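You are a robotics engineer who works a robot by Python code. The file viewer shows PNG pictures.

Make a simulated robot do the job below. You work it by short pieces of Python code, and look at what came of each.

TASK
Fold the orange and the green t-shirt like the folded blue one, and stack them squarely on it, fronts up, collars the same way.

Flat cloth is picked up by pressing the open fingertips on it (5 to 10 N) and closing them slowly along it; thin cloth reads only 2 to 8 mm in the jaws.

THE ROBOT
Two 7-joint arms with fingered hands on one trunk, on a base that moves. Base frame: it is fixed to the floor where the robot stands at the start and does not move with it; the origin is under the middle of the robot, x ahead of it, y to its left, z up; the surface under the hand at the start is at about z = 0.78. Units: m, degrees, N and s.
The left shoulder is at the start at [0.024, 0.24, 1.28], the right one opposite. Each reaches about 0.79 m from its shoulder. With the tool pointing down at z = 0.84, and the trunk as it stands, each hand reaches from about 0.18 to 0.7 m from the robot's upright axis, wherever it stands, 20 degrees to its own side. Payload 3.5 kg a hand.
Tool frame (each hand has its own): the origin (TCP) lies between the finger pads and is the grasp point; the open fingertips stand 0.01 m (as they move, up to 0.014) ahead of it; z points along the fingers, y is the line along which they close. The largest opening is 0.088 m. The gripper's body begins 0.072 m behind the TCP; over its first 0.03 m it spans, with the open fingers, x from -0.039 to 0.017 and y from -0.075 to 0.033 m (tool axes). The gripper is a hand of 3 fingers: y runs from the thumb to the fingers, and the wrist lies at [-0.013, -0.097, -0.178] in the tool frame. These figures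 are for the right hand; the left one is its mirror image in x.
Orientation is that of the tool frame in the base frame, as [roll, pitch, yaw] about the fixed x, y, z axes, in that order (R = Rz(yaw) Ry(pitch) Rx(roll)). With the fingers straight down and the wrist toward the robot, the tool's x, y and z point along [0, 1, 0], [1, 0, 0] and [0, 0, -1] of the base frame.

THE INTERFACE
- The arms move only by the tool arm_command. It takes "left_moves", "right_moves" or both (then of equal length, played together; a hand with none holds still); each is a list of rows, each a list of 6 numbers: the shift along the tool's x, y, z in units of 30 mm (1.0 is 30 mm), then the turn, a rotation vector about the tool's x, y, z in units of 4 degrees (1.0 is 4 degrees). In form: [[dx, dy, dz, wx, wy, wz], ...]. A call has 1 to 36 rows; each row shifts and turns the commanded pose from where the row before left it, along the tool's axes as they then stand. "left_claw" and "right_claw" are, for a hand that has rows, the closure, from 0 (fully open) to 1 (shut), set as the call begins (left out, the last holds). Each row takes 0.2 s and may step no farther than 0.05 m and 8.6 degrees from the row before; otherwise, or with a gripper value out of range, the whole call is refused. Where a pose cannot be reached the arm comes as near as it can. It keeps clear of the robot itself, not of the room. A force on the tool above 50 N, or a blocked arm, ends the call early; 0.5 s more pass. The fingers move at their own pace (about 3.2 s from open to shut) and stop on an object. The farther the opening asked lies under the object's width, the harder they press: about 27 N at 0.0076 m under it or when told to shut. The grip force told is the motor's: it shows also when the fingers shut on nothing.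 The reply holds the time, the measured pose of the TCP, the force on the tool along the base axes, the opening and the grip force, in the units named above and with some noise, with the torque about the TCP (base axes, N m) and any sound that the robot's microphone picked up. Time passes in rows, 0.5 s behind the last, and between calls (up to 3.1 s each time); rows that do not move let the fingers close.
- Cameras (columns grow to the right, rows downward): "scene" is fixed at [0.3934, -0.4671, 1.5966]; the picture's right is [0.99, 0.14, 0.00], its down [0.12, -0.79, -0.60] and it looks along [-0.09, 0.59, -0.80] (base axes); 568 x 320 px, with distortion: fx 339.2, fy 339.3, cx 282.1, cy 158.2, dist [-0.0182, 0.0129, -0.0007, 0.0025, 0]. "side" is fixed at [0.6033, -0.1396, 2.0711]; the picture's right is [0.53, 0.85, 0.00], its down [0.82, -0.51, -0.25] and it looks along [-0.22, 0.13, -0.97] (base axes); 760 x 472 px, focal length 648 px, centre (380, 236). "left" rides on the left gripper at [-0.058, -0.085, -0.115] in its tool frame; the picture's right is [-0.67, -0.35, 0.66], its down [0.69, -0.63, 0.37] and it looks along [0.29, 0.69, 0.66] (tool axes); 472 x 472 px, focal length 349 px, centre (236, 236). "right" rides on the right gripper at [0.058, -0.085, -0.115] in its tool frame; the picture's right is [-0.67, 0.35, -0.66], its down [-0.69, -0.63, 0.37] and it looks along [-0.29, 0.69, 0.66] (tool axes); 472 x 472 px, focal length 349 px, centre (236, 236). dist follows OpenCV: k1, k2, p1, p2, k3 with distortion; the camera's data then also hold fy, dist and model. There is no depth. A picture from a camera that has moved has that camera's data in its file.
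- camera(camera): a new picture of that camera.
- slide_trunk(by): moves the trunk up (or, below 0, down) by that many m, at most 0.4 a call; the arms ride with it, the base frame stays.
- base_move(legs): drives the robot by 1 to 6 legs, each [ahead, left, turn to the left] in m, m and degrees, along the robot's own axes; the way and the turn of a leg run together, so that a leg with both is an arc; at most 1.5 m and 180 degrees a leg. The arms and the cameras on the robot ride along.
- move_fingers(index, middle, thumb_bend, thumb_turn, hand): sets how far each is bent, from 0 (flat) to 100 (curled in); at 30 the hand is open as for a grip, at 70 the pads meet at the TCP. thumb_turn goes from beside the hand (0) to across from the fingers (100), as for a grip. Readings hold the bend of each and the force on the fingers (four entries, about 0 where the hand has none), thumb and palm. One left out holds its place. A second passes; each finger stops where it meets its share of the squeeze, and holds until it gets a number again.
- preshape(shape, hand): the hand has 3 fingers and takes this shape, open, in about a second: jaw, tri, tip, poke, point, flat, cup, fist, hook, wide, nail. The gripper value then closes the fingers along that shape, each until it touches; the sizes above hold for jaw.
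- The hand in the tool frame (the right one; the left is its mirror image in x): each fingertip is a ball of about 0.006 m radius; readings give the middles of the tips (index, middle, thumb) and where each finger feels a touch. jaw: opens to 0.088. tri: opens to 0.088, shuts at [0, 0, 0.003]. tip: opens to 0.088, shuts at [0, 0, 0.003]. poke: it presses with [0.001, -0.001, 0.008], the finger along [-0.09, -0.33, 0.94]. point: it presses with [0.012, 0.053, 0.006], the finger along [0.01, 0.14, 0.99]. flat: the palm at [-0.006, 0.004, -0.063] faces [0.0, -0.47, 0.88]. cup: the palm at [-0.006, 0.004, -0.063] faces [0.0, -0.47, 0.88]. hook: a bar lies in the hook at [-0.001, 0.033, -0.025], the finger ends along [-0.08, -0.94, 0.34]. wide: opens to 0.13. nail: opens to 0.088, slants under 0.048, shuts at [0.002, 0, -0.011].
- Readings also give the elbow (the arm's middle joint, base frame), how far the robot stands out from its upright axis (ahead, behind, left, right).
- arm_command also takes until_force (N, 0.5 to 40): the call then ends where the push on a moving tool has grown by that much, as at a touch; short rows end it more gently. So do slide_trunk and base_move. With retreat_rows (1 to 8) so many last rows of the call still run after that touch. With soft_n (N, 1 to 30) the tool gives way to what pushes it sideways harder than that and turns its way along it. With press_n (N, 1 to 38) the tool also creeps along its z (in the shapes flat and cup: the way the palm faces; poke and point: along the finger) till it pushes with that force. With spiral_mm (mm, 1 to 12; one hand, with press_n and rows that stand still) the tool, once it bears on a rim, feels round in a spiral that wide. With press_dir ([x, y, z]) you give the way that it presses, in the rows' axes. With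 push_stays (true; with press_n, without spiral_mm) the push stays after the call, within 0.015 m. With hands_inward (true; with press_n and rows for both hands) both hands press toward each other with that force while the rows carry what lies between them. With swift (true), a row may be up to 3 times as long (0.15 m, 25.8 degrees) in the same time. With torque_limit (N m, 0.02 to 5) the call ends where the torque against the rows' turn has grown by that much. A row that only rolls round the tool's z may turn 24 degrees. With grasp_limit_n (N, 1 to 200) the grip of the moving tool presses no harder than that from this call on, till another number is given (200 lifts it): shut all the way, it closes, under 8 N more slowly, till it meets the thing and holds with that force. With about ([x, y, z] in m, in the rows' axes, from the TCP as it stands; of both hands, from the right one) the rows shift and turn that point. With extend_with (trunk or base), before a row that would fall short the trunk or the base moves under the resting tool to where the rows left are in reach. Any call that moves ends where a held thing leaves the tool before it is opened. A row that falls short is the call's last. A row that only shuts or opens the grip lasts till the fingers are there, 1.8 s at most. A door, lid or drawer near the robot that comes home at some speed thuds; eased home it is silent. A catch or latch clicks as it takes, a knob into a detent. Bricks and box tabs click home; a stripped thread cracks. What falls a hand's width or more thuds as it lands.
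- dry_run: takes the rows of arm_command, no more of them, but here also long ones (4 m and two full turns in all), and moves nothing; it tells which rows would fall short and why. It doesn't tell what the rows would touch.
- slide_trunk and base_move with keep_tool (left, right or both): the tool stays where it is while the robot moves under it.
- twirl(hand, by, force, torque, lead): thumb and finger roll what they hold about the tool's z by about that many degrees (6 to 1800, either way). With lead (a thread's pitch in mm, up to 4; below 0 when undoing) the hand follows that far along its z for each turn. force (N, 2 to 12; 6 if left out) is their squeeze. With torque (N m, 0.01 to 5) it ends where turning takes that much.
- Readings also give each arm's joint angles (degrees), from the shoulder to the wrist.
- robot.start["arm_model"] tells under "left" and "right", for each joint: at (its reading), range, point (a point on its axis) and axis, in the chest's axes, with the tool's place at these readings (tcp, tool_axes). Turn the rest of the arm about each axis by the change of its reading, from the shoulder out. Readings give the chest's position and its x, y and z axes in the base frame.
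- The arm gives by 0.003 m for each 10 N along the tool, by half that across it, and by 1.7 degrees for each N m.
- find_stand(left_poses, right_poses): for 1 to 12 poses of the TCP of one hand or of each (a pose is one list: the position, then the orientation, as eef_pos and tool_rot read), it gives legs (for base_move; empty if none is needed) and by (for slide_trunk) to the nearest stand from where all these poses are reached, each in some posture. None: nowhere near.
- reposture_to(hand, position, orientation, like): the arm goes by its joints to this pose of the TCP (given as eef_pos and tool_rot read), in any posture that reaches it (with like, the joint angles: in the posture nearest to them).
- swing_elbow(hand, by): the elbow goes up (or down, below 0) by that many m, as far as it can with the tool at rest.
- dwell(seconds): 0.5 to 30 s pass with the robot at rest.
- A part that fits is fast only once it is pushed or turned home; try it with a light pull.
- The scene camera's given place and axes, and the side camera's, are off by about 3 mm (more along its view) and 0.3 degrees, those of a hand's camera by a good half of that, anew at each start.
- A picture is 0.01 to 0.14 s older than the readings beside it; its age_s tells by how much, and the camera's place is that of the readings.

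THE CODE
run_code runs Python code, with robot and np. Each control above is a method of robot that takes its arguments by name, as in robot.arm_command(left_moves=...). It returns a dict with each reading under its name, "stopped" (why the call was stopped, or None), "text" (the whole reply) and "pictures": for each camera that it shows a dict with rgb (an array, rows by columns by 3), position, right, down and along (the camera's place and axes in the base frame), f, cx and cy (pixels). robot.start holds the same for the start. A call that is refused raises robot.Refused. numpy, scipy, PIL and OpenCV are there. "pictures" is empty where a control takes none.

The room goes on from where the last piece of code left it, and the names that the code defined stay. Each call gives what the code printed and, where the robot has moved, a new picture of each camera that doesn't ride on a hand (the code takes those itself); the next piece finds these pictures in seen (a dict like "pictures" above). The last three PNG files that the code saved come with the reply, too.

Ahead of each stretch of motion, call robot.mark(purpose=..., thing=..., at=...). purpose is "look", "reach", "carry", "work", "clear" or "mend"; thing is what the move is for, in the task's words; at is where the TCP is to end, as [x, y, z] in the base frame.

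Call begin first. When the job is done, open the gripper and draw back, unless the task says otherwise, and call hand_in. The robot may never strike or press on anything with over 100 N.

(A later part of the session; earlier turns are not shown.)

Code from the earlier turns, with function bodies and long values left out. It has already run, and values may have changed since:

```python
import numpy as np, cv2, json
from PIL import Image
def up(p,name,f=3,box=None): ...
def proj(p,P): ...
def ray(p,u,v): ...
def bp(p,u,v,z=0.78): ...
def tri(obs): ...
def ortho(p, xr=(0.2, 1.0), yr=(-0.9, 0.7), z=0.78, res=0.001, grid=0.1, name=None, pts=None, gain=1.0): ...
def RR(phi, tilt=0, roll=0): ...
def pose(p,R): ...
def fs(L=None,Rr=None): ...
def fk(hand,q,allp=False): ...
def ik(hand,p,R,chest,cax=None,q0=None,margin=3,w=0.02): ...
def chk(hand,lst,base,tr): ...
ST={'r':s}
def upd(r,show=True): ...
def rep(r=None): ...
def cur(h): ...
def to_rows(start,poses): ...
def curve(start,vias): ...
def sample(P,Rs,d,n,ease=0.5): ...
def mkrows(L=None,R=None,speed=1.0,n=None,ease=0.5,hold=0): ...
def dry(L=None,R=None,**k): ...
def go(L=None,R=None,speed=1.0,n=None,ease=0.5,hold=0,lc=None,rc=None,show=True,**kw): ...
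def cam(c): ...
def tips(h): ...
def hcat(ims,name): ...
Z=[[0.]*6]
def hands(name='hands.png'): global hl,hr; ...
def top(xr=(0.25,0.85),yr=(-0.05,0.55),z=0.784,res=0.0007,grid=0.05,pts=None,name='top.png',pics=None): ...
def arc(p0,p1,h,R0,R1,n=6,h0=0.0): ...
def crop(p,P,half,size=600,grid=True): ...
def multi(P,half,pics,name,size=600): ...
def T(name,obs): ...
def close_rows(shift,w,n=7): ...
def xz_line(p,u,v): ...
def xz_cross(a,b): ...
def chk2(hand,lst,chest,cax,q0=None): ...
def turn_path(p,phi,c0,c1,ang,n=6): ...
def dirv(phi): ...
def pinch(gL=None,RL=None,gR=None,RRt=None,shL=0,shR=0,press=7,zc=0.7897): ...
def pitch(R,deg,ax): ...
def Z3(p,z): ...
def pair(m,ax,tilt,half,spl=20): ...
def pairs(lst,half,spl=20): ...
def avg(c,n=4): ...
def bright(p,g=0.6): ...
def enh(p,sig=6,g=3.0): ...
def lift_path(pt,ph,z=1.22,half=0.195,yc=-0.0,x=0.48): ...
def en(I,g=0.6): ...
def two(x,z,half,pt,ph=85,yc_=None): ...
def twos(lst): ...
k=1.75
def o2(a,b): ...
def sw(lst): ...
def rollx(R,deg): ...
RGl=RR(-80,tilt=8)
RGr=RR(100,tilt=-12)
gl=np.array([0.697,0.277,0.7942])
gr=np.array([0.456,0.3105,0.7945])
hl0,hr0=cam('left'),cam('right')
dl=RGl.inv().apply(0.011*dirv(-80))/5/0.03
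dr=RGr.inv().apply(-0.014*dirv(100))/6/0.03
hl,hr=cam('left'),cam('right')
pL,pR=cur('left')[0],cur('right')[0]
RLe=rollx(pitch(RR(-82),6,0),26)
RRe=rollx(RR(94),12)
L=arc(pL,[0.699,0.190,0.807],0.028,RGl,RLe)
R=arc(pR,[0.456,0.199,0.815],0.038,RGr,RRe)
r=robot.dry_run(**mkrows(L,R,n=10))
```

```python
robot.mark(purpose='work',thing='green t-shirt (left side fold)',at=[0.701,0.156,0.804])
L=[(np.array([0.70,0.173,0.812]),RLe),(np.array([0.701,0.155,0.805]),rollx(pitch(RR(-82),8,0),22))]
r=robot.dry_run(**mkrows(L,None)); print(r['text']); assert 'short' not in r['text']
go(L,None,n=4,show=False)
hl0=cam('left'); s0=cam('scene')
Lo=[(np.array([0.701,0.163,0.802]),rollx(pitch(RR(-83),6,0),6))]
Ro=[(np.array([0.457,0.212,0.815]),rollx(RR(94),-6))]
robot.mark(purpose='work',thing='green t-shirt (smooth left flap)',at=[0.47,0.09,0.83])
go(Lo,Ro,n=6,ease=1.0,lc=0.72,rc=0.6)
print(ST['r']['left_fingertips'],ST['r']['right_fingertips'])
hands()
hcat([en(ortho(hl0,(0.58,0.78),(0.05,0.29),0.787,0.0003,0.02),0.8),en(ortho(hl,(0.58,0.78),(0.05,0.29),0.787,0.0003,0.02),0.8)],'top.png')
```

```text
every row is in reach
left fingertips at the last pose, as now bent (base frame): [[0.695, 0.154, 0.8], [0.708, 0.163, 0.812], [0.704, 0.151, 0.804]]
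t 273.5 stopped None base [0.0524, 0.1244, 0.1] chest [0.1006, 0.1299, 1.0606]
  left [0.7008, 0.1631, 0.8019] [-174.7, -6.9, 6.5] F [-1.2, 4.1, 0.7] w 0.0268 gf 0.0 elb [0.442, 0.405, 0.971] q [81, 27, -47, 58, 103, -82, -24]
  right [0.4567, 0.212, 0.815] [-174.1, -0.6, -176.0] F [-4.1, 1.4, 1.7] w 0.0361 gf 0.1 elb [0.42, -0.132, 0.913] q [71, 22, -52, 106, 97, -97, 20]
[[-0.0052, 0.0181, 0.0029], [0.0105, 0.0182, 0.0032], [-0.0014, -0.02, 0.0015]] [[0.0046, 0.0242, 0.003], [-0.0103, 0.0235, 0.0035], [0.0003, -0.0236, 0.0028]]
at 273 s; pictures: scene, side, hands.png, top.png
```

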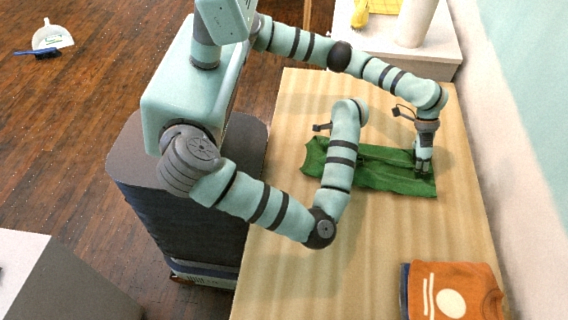

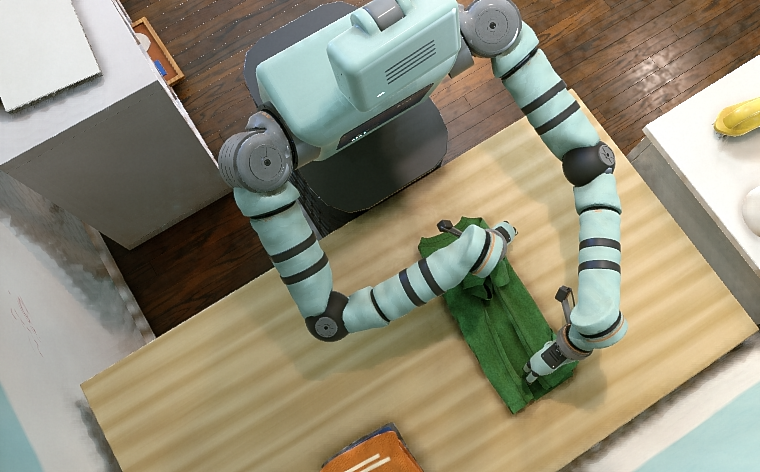

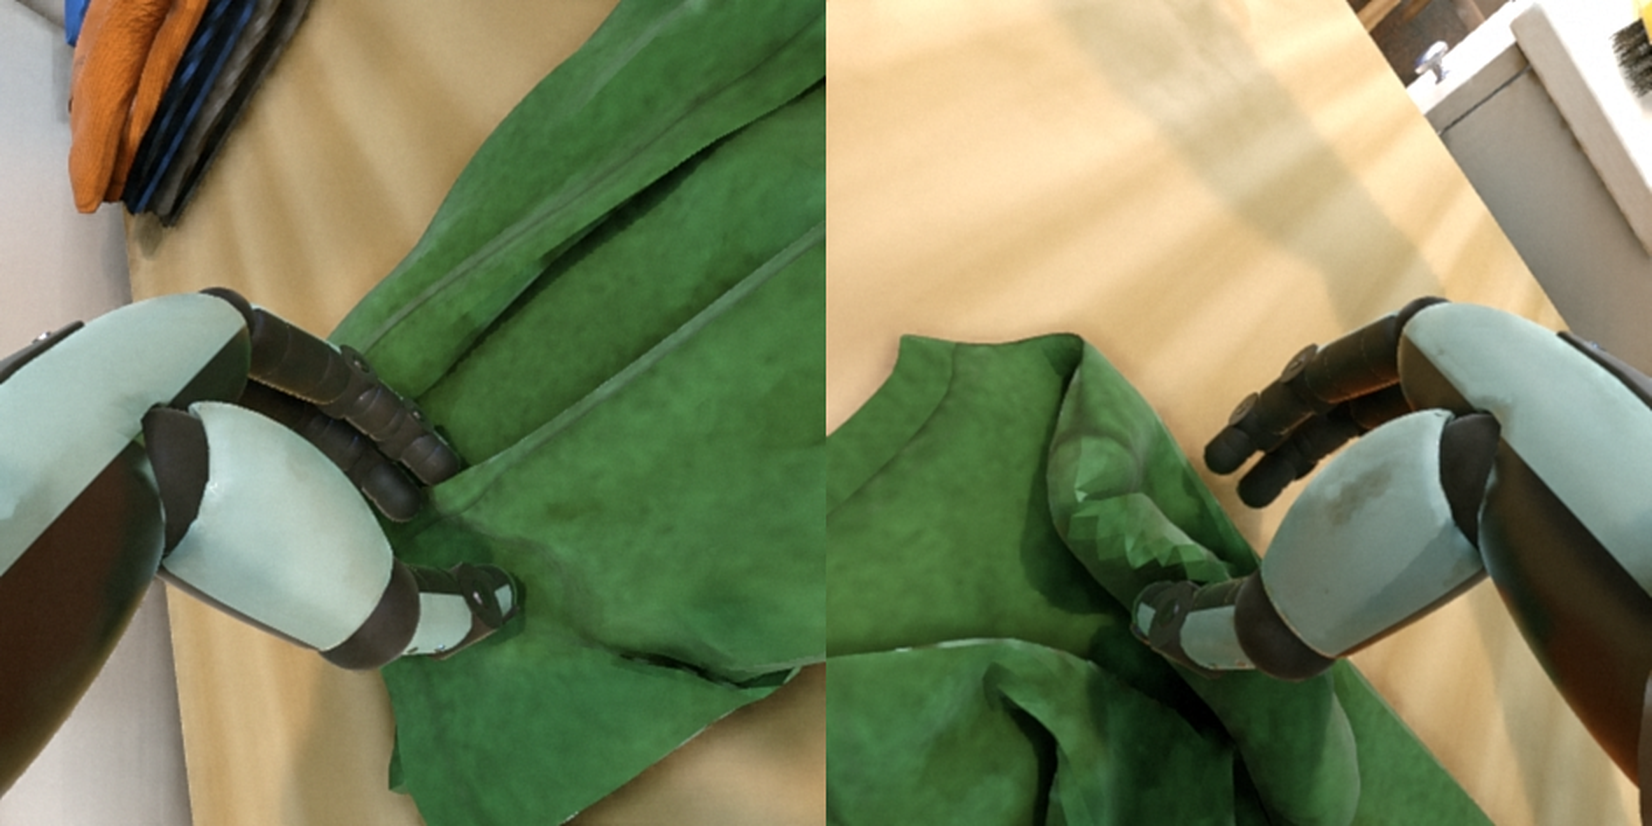

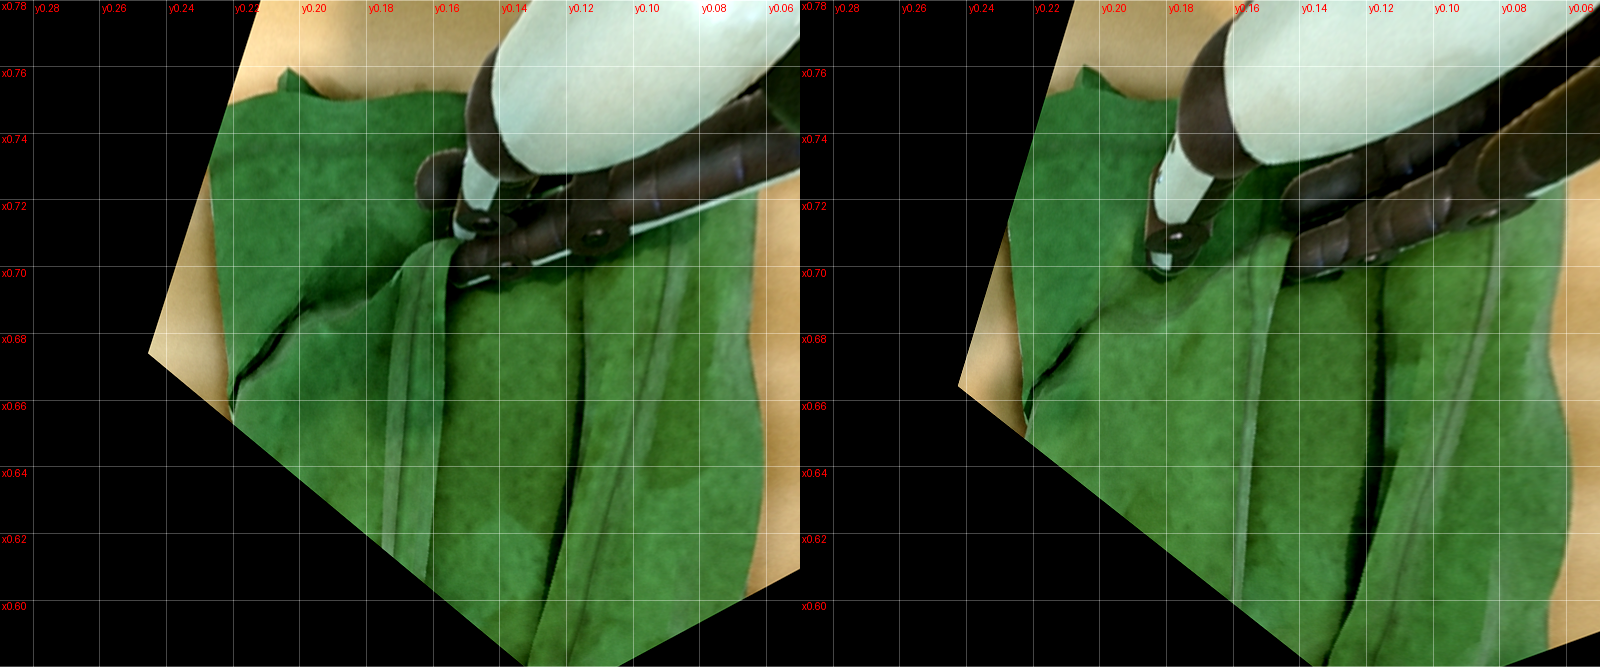

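```python
Rs=[(np.array([0.459,0.19,0.8155]),rollx(RR(94),-12)),(np.array([0.468,0.14,0.821]),rollx(RR(93),-12)),(np.array([0.478,0.095,0.824]),rollx(RR(92),-10)),(np.array([0.50,0.07,0.85]),rollx(RR(90),-4))]
Ls=[(np.array([0.703,0.163,0.815]),rollx(pitch(RR(-83),6,0),4)),(np.array([0.708,0.18,0.83]),pitch(RR(-84),7,0)),(np.array([0.716,0.205,0.835]),pitch(RR(-85,tilt=4),8,0)),(np.array([0.722,0.218,0.835]),pitch(RR(-86,tilt=8),8,0))]
r=robot.dry_run(**mkrows(Ls,Rs,n=11)); print(r['text']); assert 'short' not in r['text']
go(Ls,Rs,n=11)
hands()
top((0.30,0.80),(-0.02,0.38),res=0.0005)
```

```text
every row is in reach
left fingertips at the last pose, as now bent (base frame): [[0.719, 0.199, 0.834], [0.734, 0.2, 0.836], [0.721, 0.237, 0.83]]
right fingertips at the last pose, as now bent (base frame): [[0.495, 0.093, 0.845], [0.51, 0.093, 0.845], [0.5, 0.046, 0.85]]
t 276.2 stopped None base [0.0524, 0.1244, 0.1] chest [0.1008, 0.1296, 1.0602]
  left [0.7227, 0.2182, 0.8344] [171.3, -7.7, 3.9] F [-0.3, 2.5, -0.2] w 0.0265 gf 0.0 elb [0.433, 0.44, 0.967] q [77, 32, -35, 54, 117, -86, -42]
  right [0.4996, 0.0701, 0.8501] [-176.0, -0.3, 180.0] F [-3.5, 3.3, 1.0] w 0.0361 gf 0.1 elb [0.39, -0.256, 0.938] q [64, 45, -39, 115, 112, -97, 11]
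at 276 s; pictures: scene, side, hands.png, top.png
```

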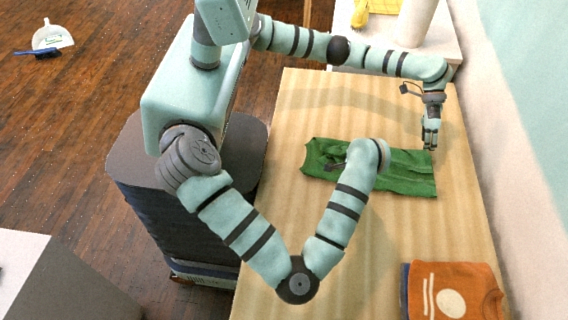

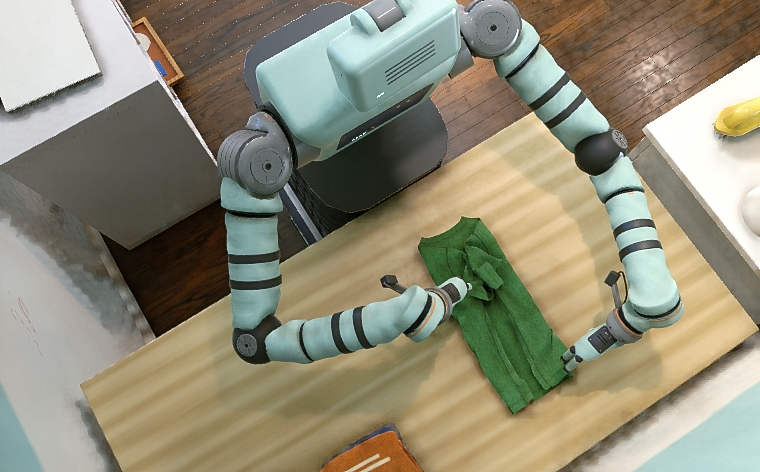

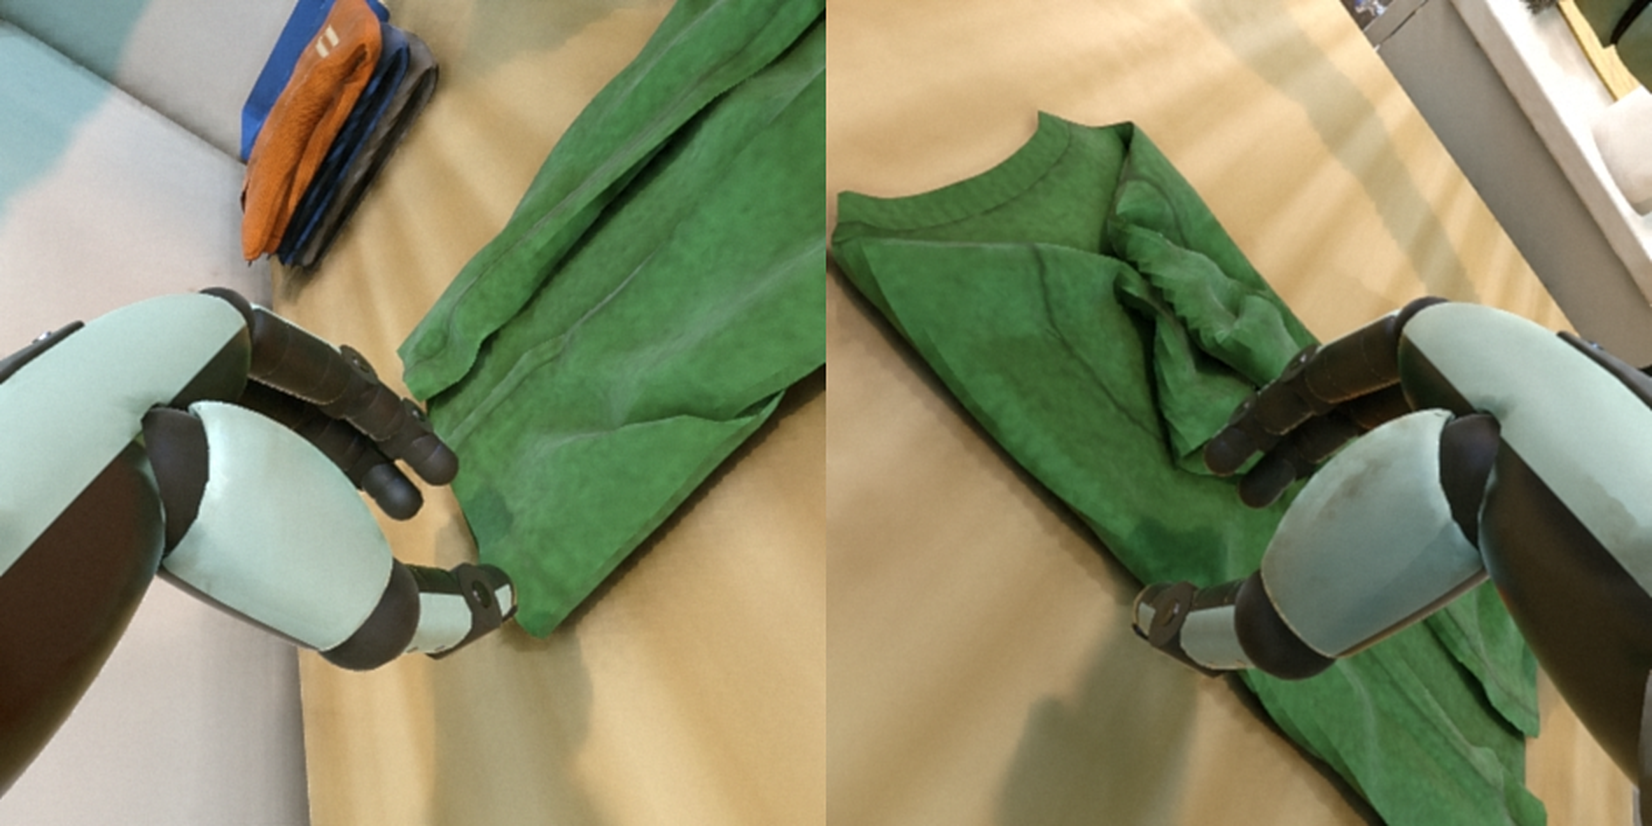

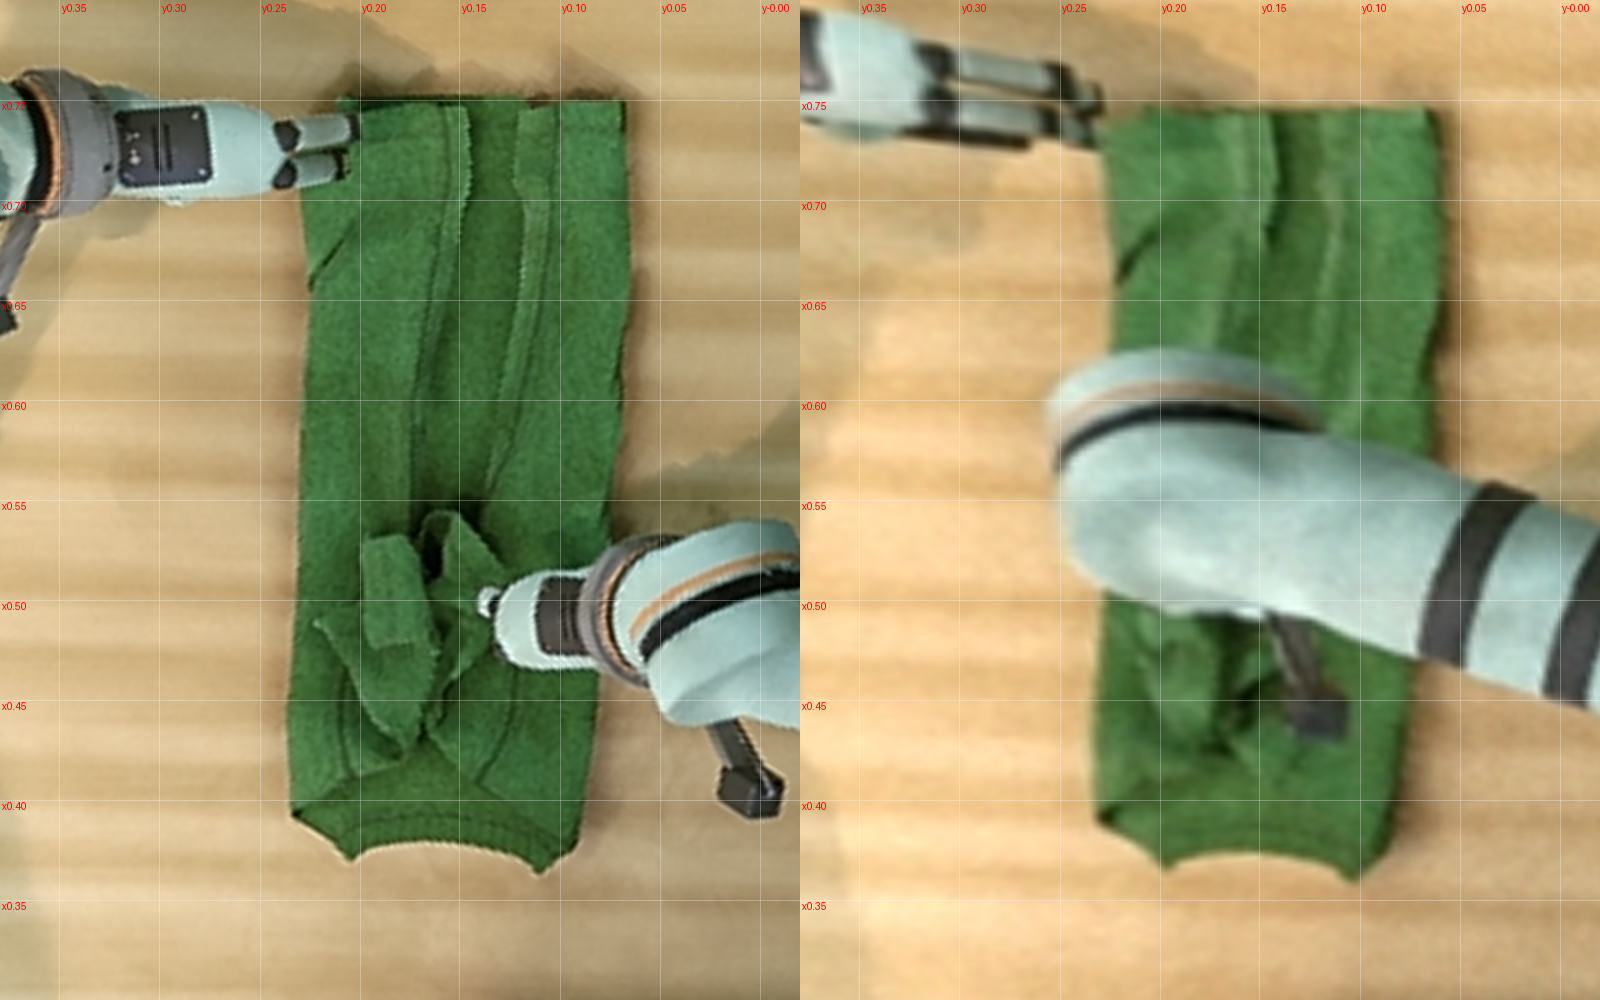

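```python
RGl=pitch(RR(-88,tilt=10),6,0); RGr=pitch(RR(88,tilt=10),6,0)
gl=np.array([0.718,0.2215,0.795]); gr=np.array([0.722,0.0785,0.795])
R=[(np.array([0.60,0.066,0.855]),pitch(RR(89,tilt=2),3,0)),(np.array([0.70,0.074,0.838]),pitch(RR(88,tilt=8),6,0)),(Z3(gr,0.815),RGr)]
L=[(np.array([0.722,0.219,0.83]),cur('left')[1]),(np.array([0.72,0.2205,0.823]),RGl),(Z3(gl,0.815),RGl)]
r=robot.dry_run(**mkrows(L+[(gl,RGl)],R+[(gr,RGr)])); print(r['text']); assert 'short' not in r['text']
robot.mark(purpose='reach',thing='green t-shirt (hem)',at=gr.tolist())
go(L,R,lc=0.70,rc=0.70)
hl,hr=avg('left',2),avg('right',2)
hcat([en(ortho(hl,(0.65,0.79),(0.15,0.29),0.788,0.000175,0.02,pts=tips('left')),0.8),en(ortho(hr,(0.65,0.79),(0.01,0.15),0.788,0.000175,0.02,pts=tips('right')),0.8)],'top.png')
```

```text
every row is in reach
left fingertips at the last pose, as now bent (base frame): [[0.714, 0.203, 0.795], [0.729, 0.203, 0.797], [0.717, 0.24, 0.79]]
right fingertips at the last pose, as now bent (base frame): [[0.718, 0.102, 0.797], [0.733, 0.101, 0.799], [0.722, 0.054, 0.79]]
t 278.2 stopped None base [0.0524, 0.1244, 0.1] chest [0.1009, 0.1297, 1.0605]
  left [0.7176, 0.2209, 0.8157] [169.7, -6.0, 2.2] F [-0.7, 2.0, 1.0] w 0.0273 gf 0.0 elb [0.431, 0.436, 0.959] q [76, 31, -34, 51, 120, -87, -46]
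  right [0.7224, 0.0781, 0.8162] [169.7, 6.0, 178.0] F [-3.7, 3.0, 2.0] w 0.0263 gf 0.0 elb [0.437, -0.138, 0.95] q [76, 24, -25, 48, 110, -90, -44]
at 278 s; pictures: scene, side, top.png
```

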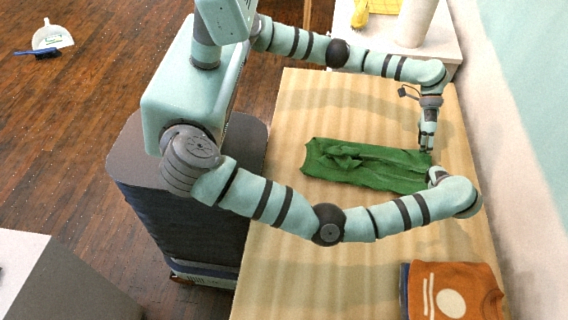

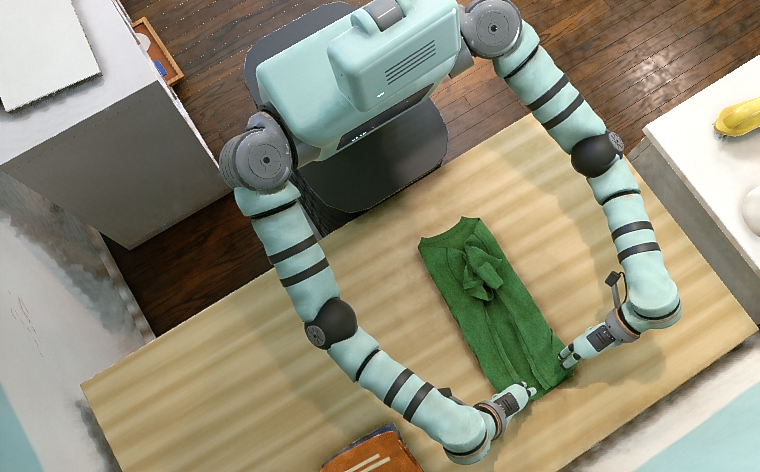

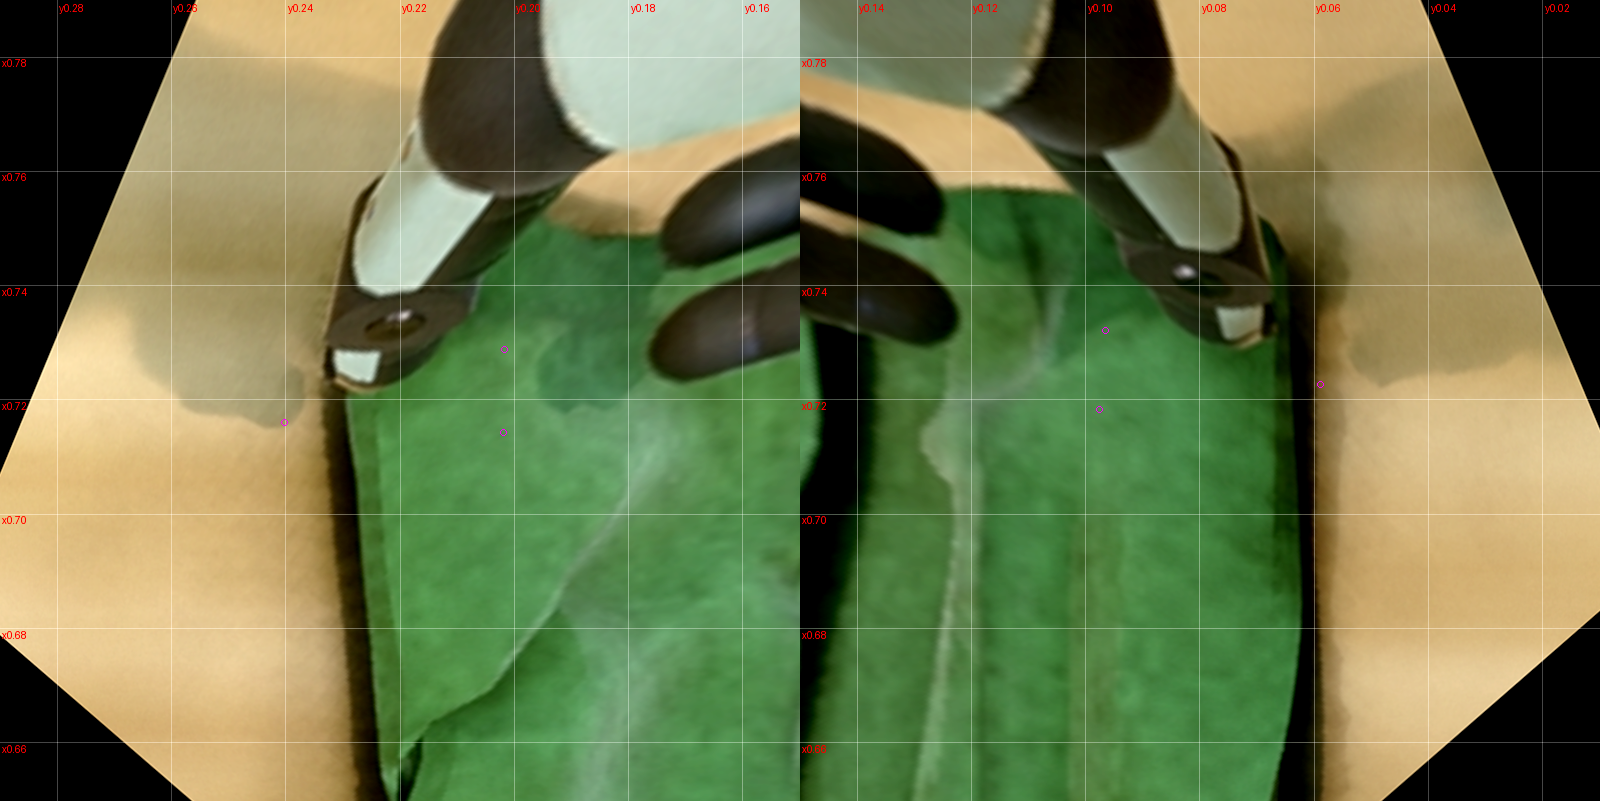

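```python
gl=np.array([0.718,0.2205,0.7945]); gr=np.array([0.7225,0.0755,0.7945])
go([(Z3(gl,0.803),RGl),(gl,RGl)],[(Z3(gr,0.803),RGr),(gr,RGr)],n=4,ease=1.0)
dl=RGl.inv().apply([0,-0.012,0])/5/0.03; dr=RGr.inv().apply([0,0.012,0])/5/0.03
upd(robot.arm_command(left_moves=[[*dl,0,0,0]]*5+Z*2,right_moves=[[*dr,0,0,0]]*5+Z*2,left_claw=1,right_claw=1))
print(ST['r']['left_fingertips'],ST['r']['right_fingertips'])
hands()
pL,pR=cur('left')[0],cur('right')[0]
def tw2(lst,tl=10,ph=88):
    return [(np.array([x-0.002,y+h,z]),pitch(RR(-ph,tilt=tl),p,0)) for x,y,z,h,p in lst],[(np.array([x+0.002,y-h,z]),pitch(RR(ph,tilt=tl),p,0)) for x,y,z,h,p in lst]
hh=(pL[1]-pR[1])/2; ym=(pL[1]+pR[1])/2; print(hh,ym)
for pe in (40,55):
    print(pe); dry(*tw2([(0.705,ym,0.84,hh,10),(0.65,ym+0.003,0.895,hh,20),(0.57,ym+0.007,0.915,hh,0.7*pe),(0.49,ym+0.011,0.895,hh,0.9*pe),(0.44,ym+0.013,0.865,hh,pe),(0.40,ym+0.013,0.865,hh,pe)]))
```

```text
t 279.5 stopped None base [0.0524, 0.1244, 0.1] chest [0.1009, 0.1299, 1.0605]
  left [0.7183, 0.2209, 0.7945] [169.6, -6.0, 2.2] F [-0.6, 1.5, 0.8] w 0.0276 gf 0.0 elb [0.43, 0.43, 0.951] q [75, 30, -33, 48, 119, -86, -49]
  right [0.7228, 0.0758, 0.7941] [169.6, 6.1, 177.9] F [-2.3, 3.0, 1.3] w 0.0263 gf 0.0 elb [0.435, -0.135, 0.943] q [75, 22, -24, 45, 109, -89, -47]
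t 281.3 stopped None base [0.0524, 0.1244, 0.1] chest [0.101, 0.1296, 1.0605]
  left [0.7189, 0.2082, 0.7945] [169.7, -6.0, 2.2] F [-1.4, 2.6, -0.9] w 0.0 gf 26.5 elb [0.432, 0.422, 0.951] q [76, 28, -34, 48, 118, -85, -49]
  right [0.7228, 0.0869, 0.7939] [169.7, 6.1, 177.9] F [-3.0, 2.0, 2.8] w 0.0 gf 26.9 elb [0.436, -0.128, 0.944] q [76, 21, -25, 44, 108, -88, -47]
[[-0.0072, 0.0028, 0.003], [0.0104, 0.0015, 0.0045], [-0.0001, -0.0072, 0.004]] [[0.0052, -0.0033, 0.0004], [-0.0098, -0.0009, 0.0029], [-0.001, 0.0013, 0.0008]]
0.060649999999999996 0.14755000000000001
40
DRY left hand would fall short: row 9, 10, 11 (row 9: joint 4 at its end (1 is at the shoulder); short by 0.026 m and 2.0 degrees; the last pose is in reach with the trunk moved by 0.1 m; with extend_with the robot looks for a place from which the rows are in reach)
right hand would fall short: row 9, 10, 11 (row 9: joint 4 at its end (1 is at the shoulder); short by 0.006 m and 0.0 degrees; the last pose is in reach with the trunk moved by 0.05 m; with extend_with the robot looks for a place from which the rows are in reach)
left fingertips at the last pose, as now bent (base frame): [[0.394, 0.22, 0.858], [0.408, 0.22, 0.867], [0.401, 0.225, 0.863]]
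right fingertips at the last pose, as now bent (base frame): [[0.399, 0.096, 0.86], [0.407, 0.092, 0.869], [0.401, 0.108, 0.869]]
55
DRY left hand would fall short: row 9, 10, 11, 12 (row 9: joint 4 at its end (1 is at the shoulder); short by 0.018 m and 2.0 degrees; the last pose is in reach with the trunk moved by 0.1 m; with extend_with the robot looks for a place from which the rows are in reach)
right hand would fall short: row 10, 11, 12 (row 10: joint 4 at its end (1 is at the shoulder); short by 0.034 m and 3.0 degrees; the last pose is in reach with the trunk moved by 0.1 m; with extend_with the robot looks for a place from which the rows are in reach)
left fingertips at the last pose, as now bent (base frame): [[0.396, 0.221, 0.858], [0.407, 0.221, 0.87], [0.401, 0.226, 0.864]]
right fingertips at the last pose, as now bent (base frame): [[0.4, 0.096, 0.86], [0.406, 0.092, 0.871], [0.4, 0.108, 0.869]]
at 283 s; pictures: scene, side, hands.png
```

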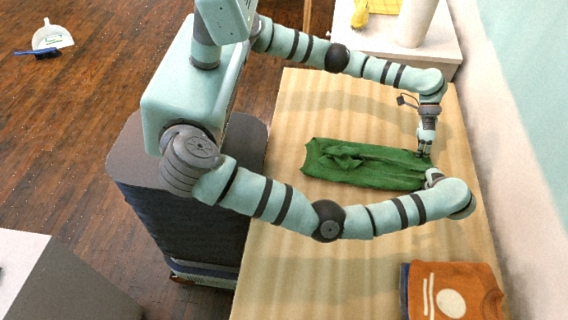

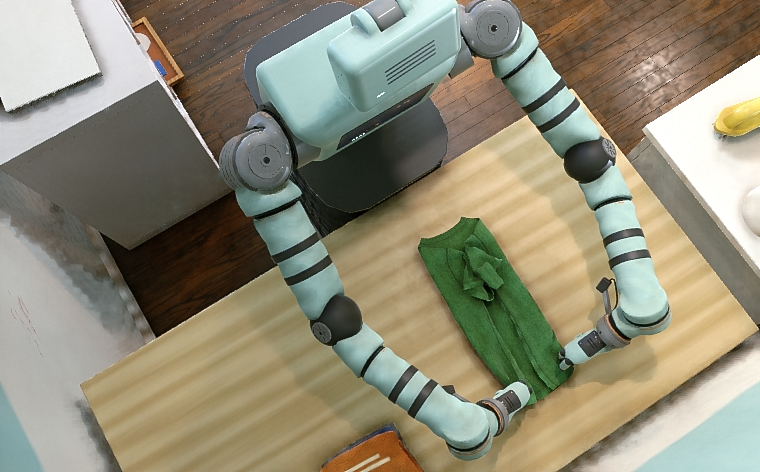

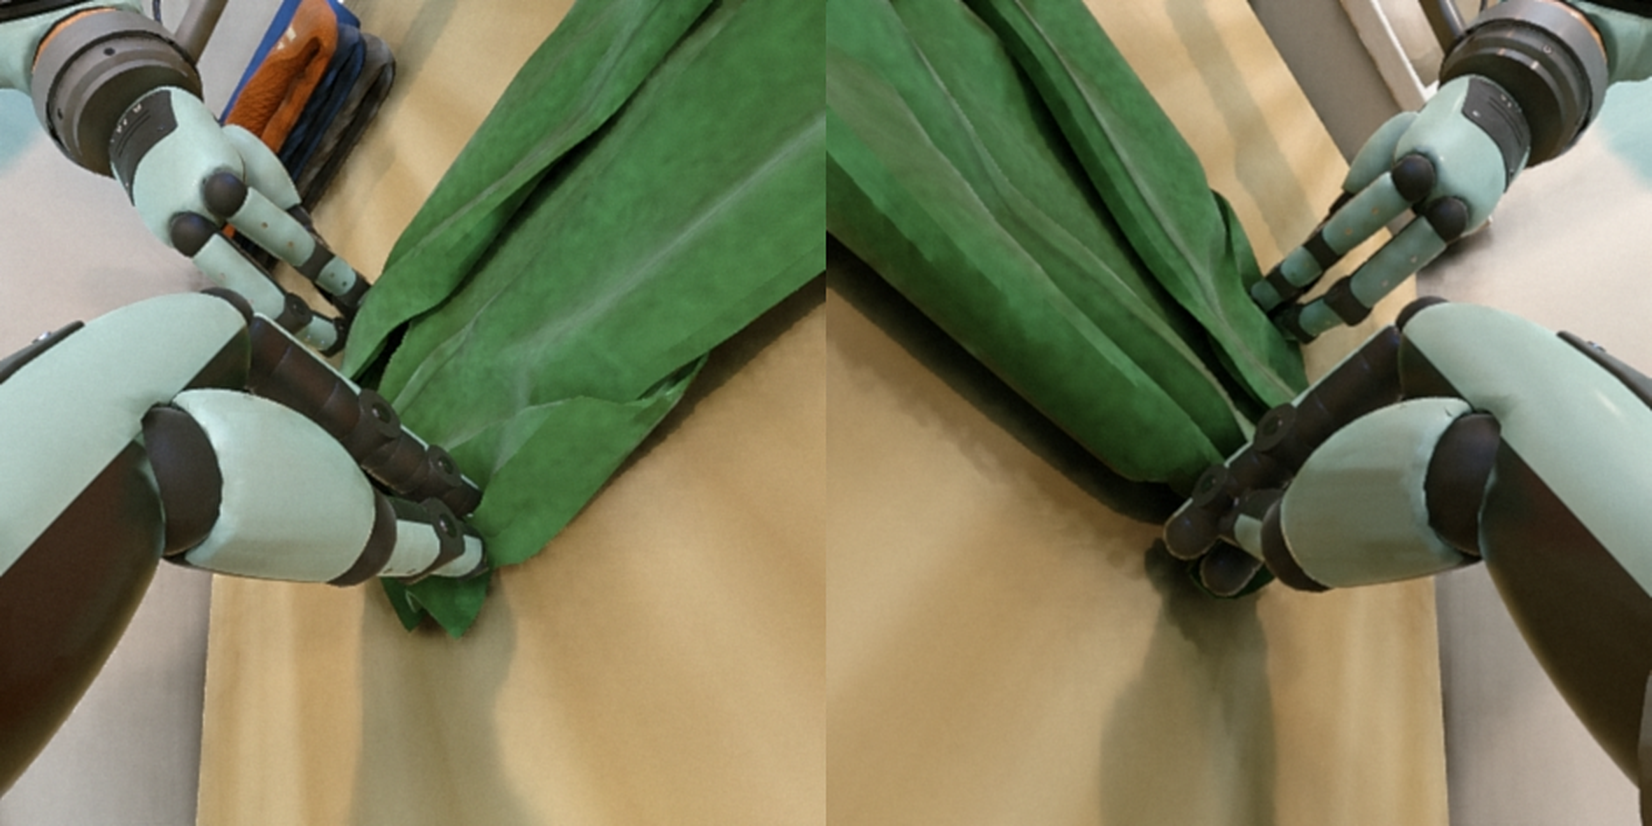

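```python
robot.mark(purpose='mend',thing='green t-shirt (hem, right corner)',at=[0.722,0.10,0.795])
go(None,[(np.array([0.7228,0.082,0.808]),RGr),(np.array([0.7225,0.088,0.826]),pitch(RR(88,tilt=6),7,0))],rc=0.62,n=7)
hr=avg('right',3); hl=avg('left',2); sd=avg('side',2)
hcat([en(ortho(hr,(0.63,0.79),(0.03,0.19),0.792,0.0002,0.02,pts=tips('right')),0.8),en(crop(hl,(0.70,0.11,0.80),0.07,800),0.8)],'top.png')
```

```text
t 285.2 stopped None base [0.0524, 0.1244, 0.1] chest [0.101, 0.1298, 1.0605]
  left [0.7189, 0.2084, 0.7945] [169.7, -6.0, 2.2] F [-0.6, 2.2, 0.3] w 0.0 gf 27.5 elb [0.432, 0.423, 0.951] q [76, 28, -34, 48, 118, -85, -49]
  right [0.7225, 0.0884, 0.826] [173.7, 7.2, 178.0] F [-3.9, 3.1, 2.1] w 0.0138 gf 0.0 elb [0.441, -0.133, 0.958] q [78, 23, -27, 50, 106, -90, -39]
at 287 s; pictures: scene, side, top.png
```

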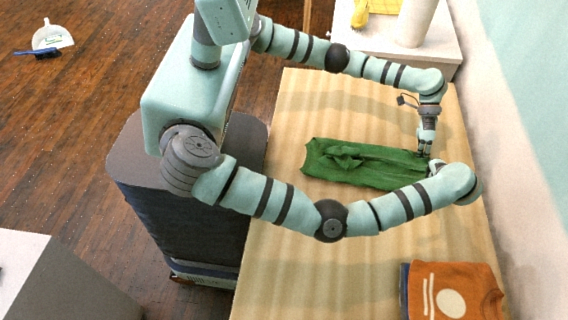

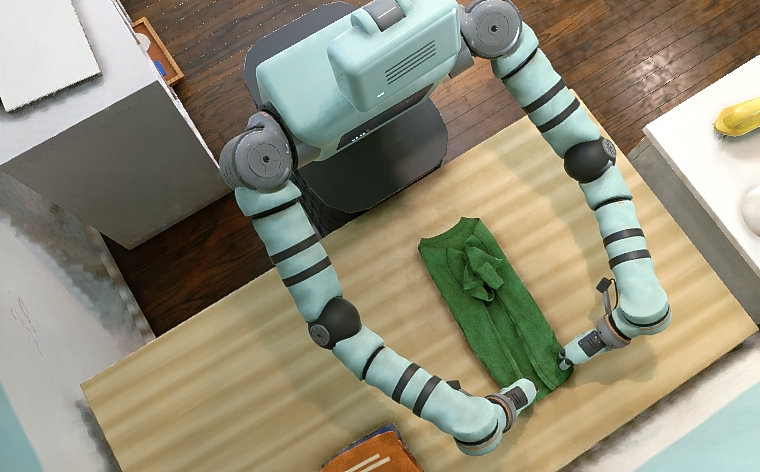

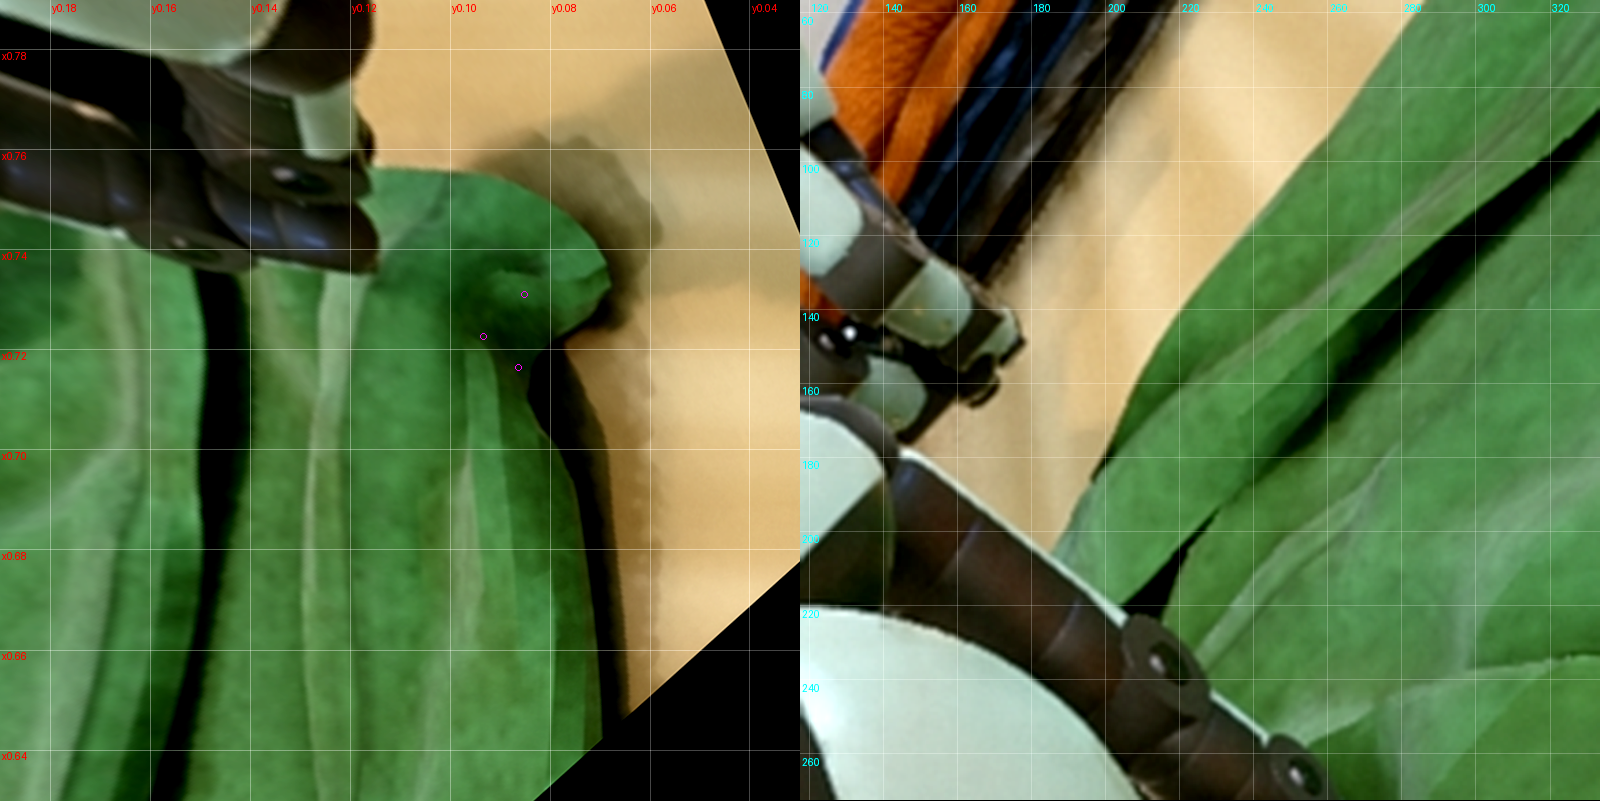

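```python
r=robot.camera(camera='right'); hr=r['pictures']['right']
print({k:v for k,v in r.items() if k.startswith('right_') })
print({k:v for k,v in ST['r'].items() if k.startswith('right_') })
Image.fromarray(hr['rgb']).resize((944,944),Image.LANCZOS).save('hr.png')
```

```text
{}
{'right_eef_pos': [0.7225, 0.0884, 0.826], 'right_tool_rot': [173.7, 7.2, 178.0], 'right_contact_force': [-3.9, 3.1, 2.1], 'right_moment': [-0.71, -0.63, -0.13], 'right_gripper_width': 0.0138, 'right_finger_force': 0.0, 'right_shape': 'jaw', 'right_bend': [75.0, 76.0, 80.0, 100.0], 'right_finger forces': [0.0, 0.0, 0.0, 0.0, 0.0, 0.0], 'right_fingertips': [[0.0054, -0.0018, -0.0053], [-0.0096, -0.0023, -0.0072], [-0.001, 0.0057, -0.0064]], 'right_joint angles': [78.1, 23.1, -26.8, 49.9, 106.3, -90.4, -39.2], 'right_elbow': [0.441, -0.133, 0.958]}
at 289 s; pictures: hr.png
```

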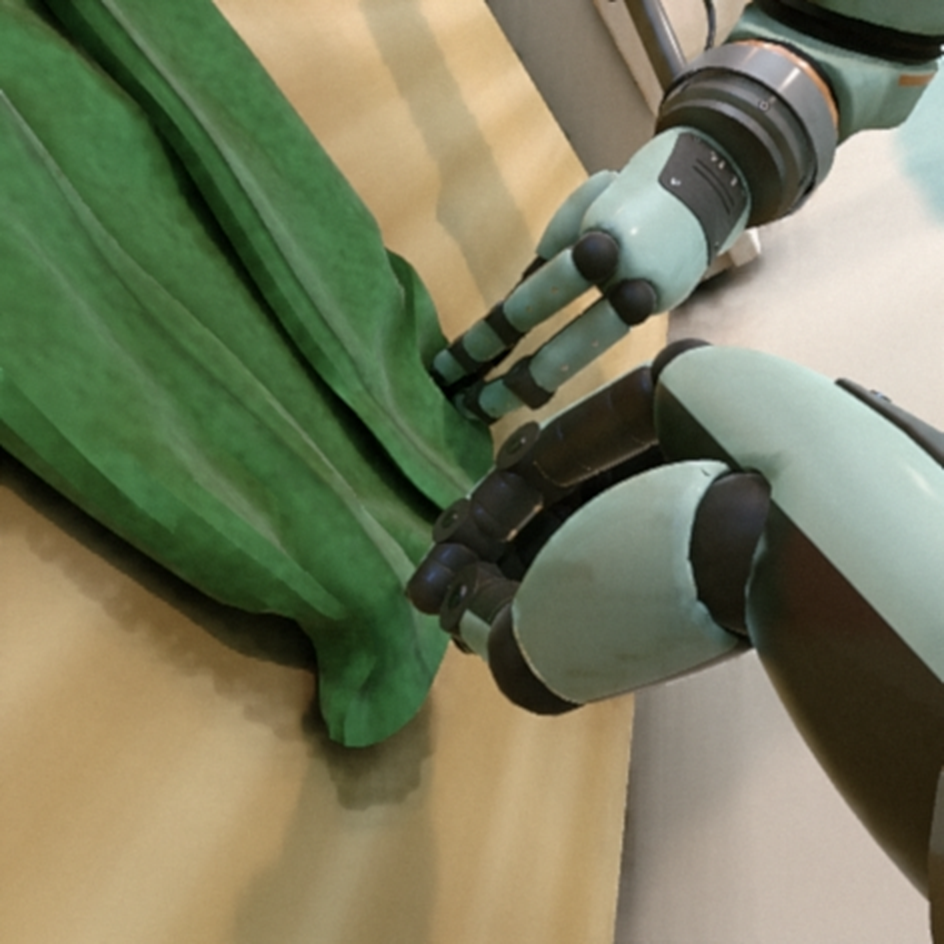

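```python
r=upd(robot.arm_command(right_moves=Z*4,right_claw=0.35))
print(r['right_bend'],r['right_fingertips'],r['right_finger forces'])
```

```text
t 293.1 stopped None base [0.0524, 0.1244, 0.1] chest [0.101, 0.1298, 1.0605]
  left [0.7189, 0.2085, 0.7945] [169.7, -6.0, 2.2] F [0.1, 2.1, 0.2] w 0.0 gf 27.3 elb [0.432, 0.423, 0.951] q [76, 28, -34, 48, 118, -85, -49]
  right [0.7223, 0.0885, 0.8262] [173.5, 7.2, 178.0] F [-2.2, 1.2, 0.3] w 0.0159 gf 0.0 elb [0.441, -0.133, 0.957] q [78, 23, -27, 50, 106, -90, -39]
[75.0, 75.0, 80.0, 100.0] [[0.0054, -0.0018, -0.0053], [-0.0093, -0.0005, -0.0076], [-0.001, 0.0057, -0.0064]] [0.0, 0.0, 0.1, 0.0, 0.0, 0.0]
at 293 s; pictures: scene, side
```

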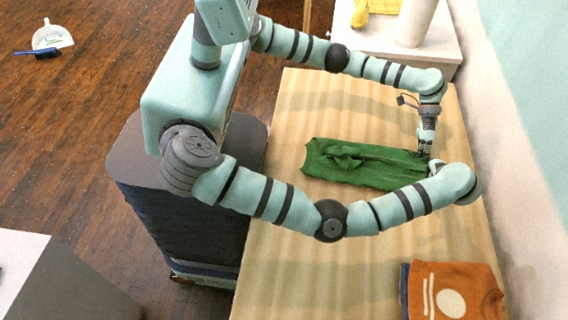

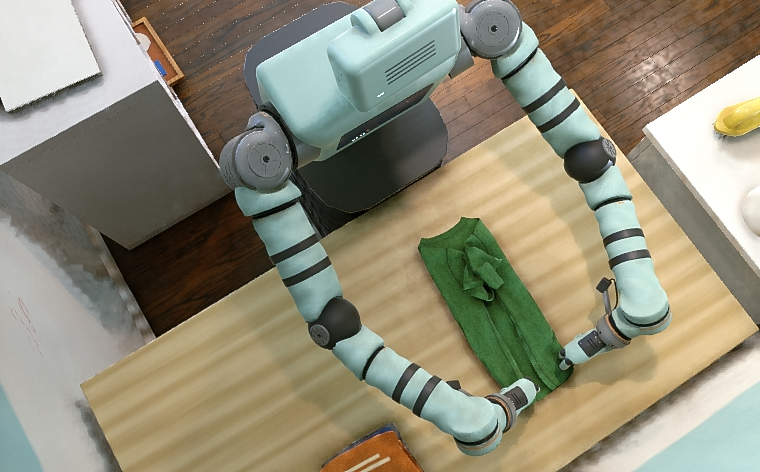

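```python
r=upd(robot.move_fingers(index=50,middle=50,thumb_bend=50,hand='right'))
print(r['right_bend'],r['right_fingertips'],r['right_finger forces'])
hr=cam('right'); Image.fromarray(hr['rgb']).resize((708,708),Image.LANCZOS).save('hr.png')
```

```text
t 296.1 stopped None base [0.0524, 0.1244, 0.1] chest [0.101, 0.1298, 1.0605]
  left [0.7189, 0.2085, 0.7946] [169.7, -6.0, 2.2] F [0.1, 2.3, 0.3] w 0.0 gf 27.5 elb [0.432, 0.423, 0.951] q [76, 28, -34, 48, 118, -85, -49]
  right [0.7223, 0.0885, 0.8262] [173.5, 7.2, 178.0] F [-2.7, 3.1, -0.6] w 0.0 gf 0.0 elb [0.441, -0.133, 0.957] q [78, 23, -27, 50, 106, -90, -39]
[75.0, 76.0, 80.0, 100.0] [[0.0045, -0.0006, -0.0053], [-0.0093, -0.0014, -0.008], [-0.001, 0.0057, -0.0064]] [0.0, 0.0, 0.0, 0.0, 0.0, 0.0]
at 296 s; pictures: scene, side, hr.png
```

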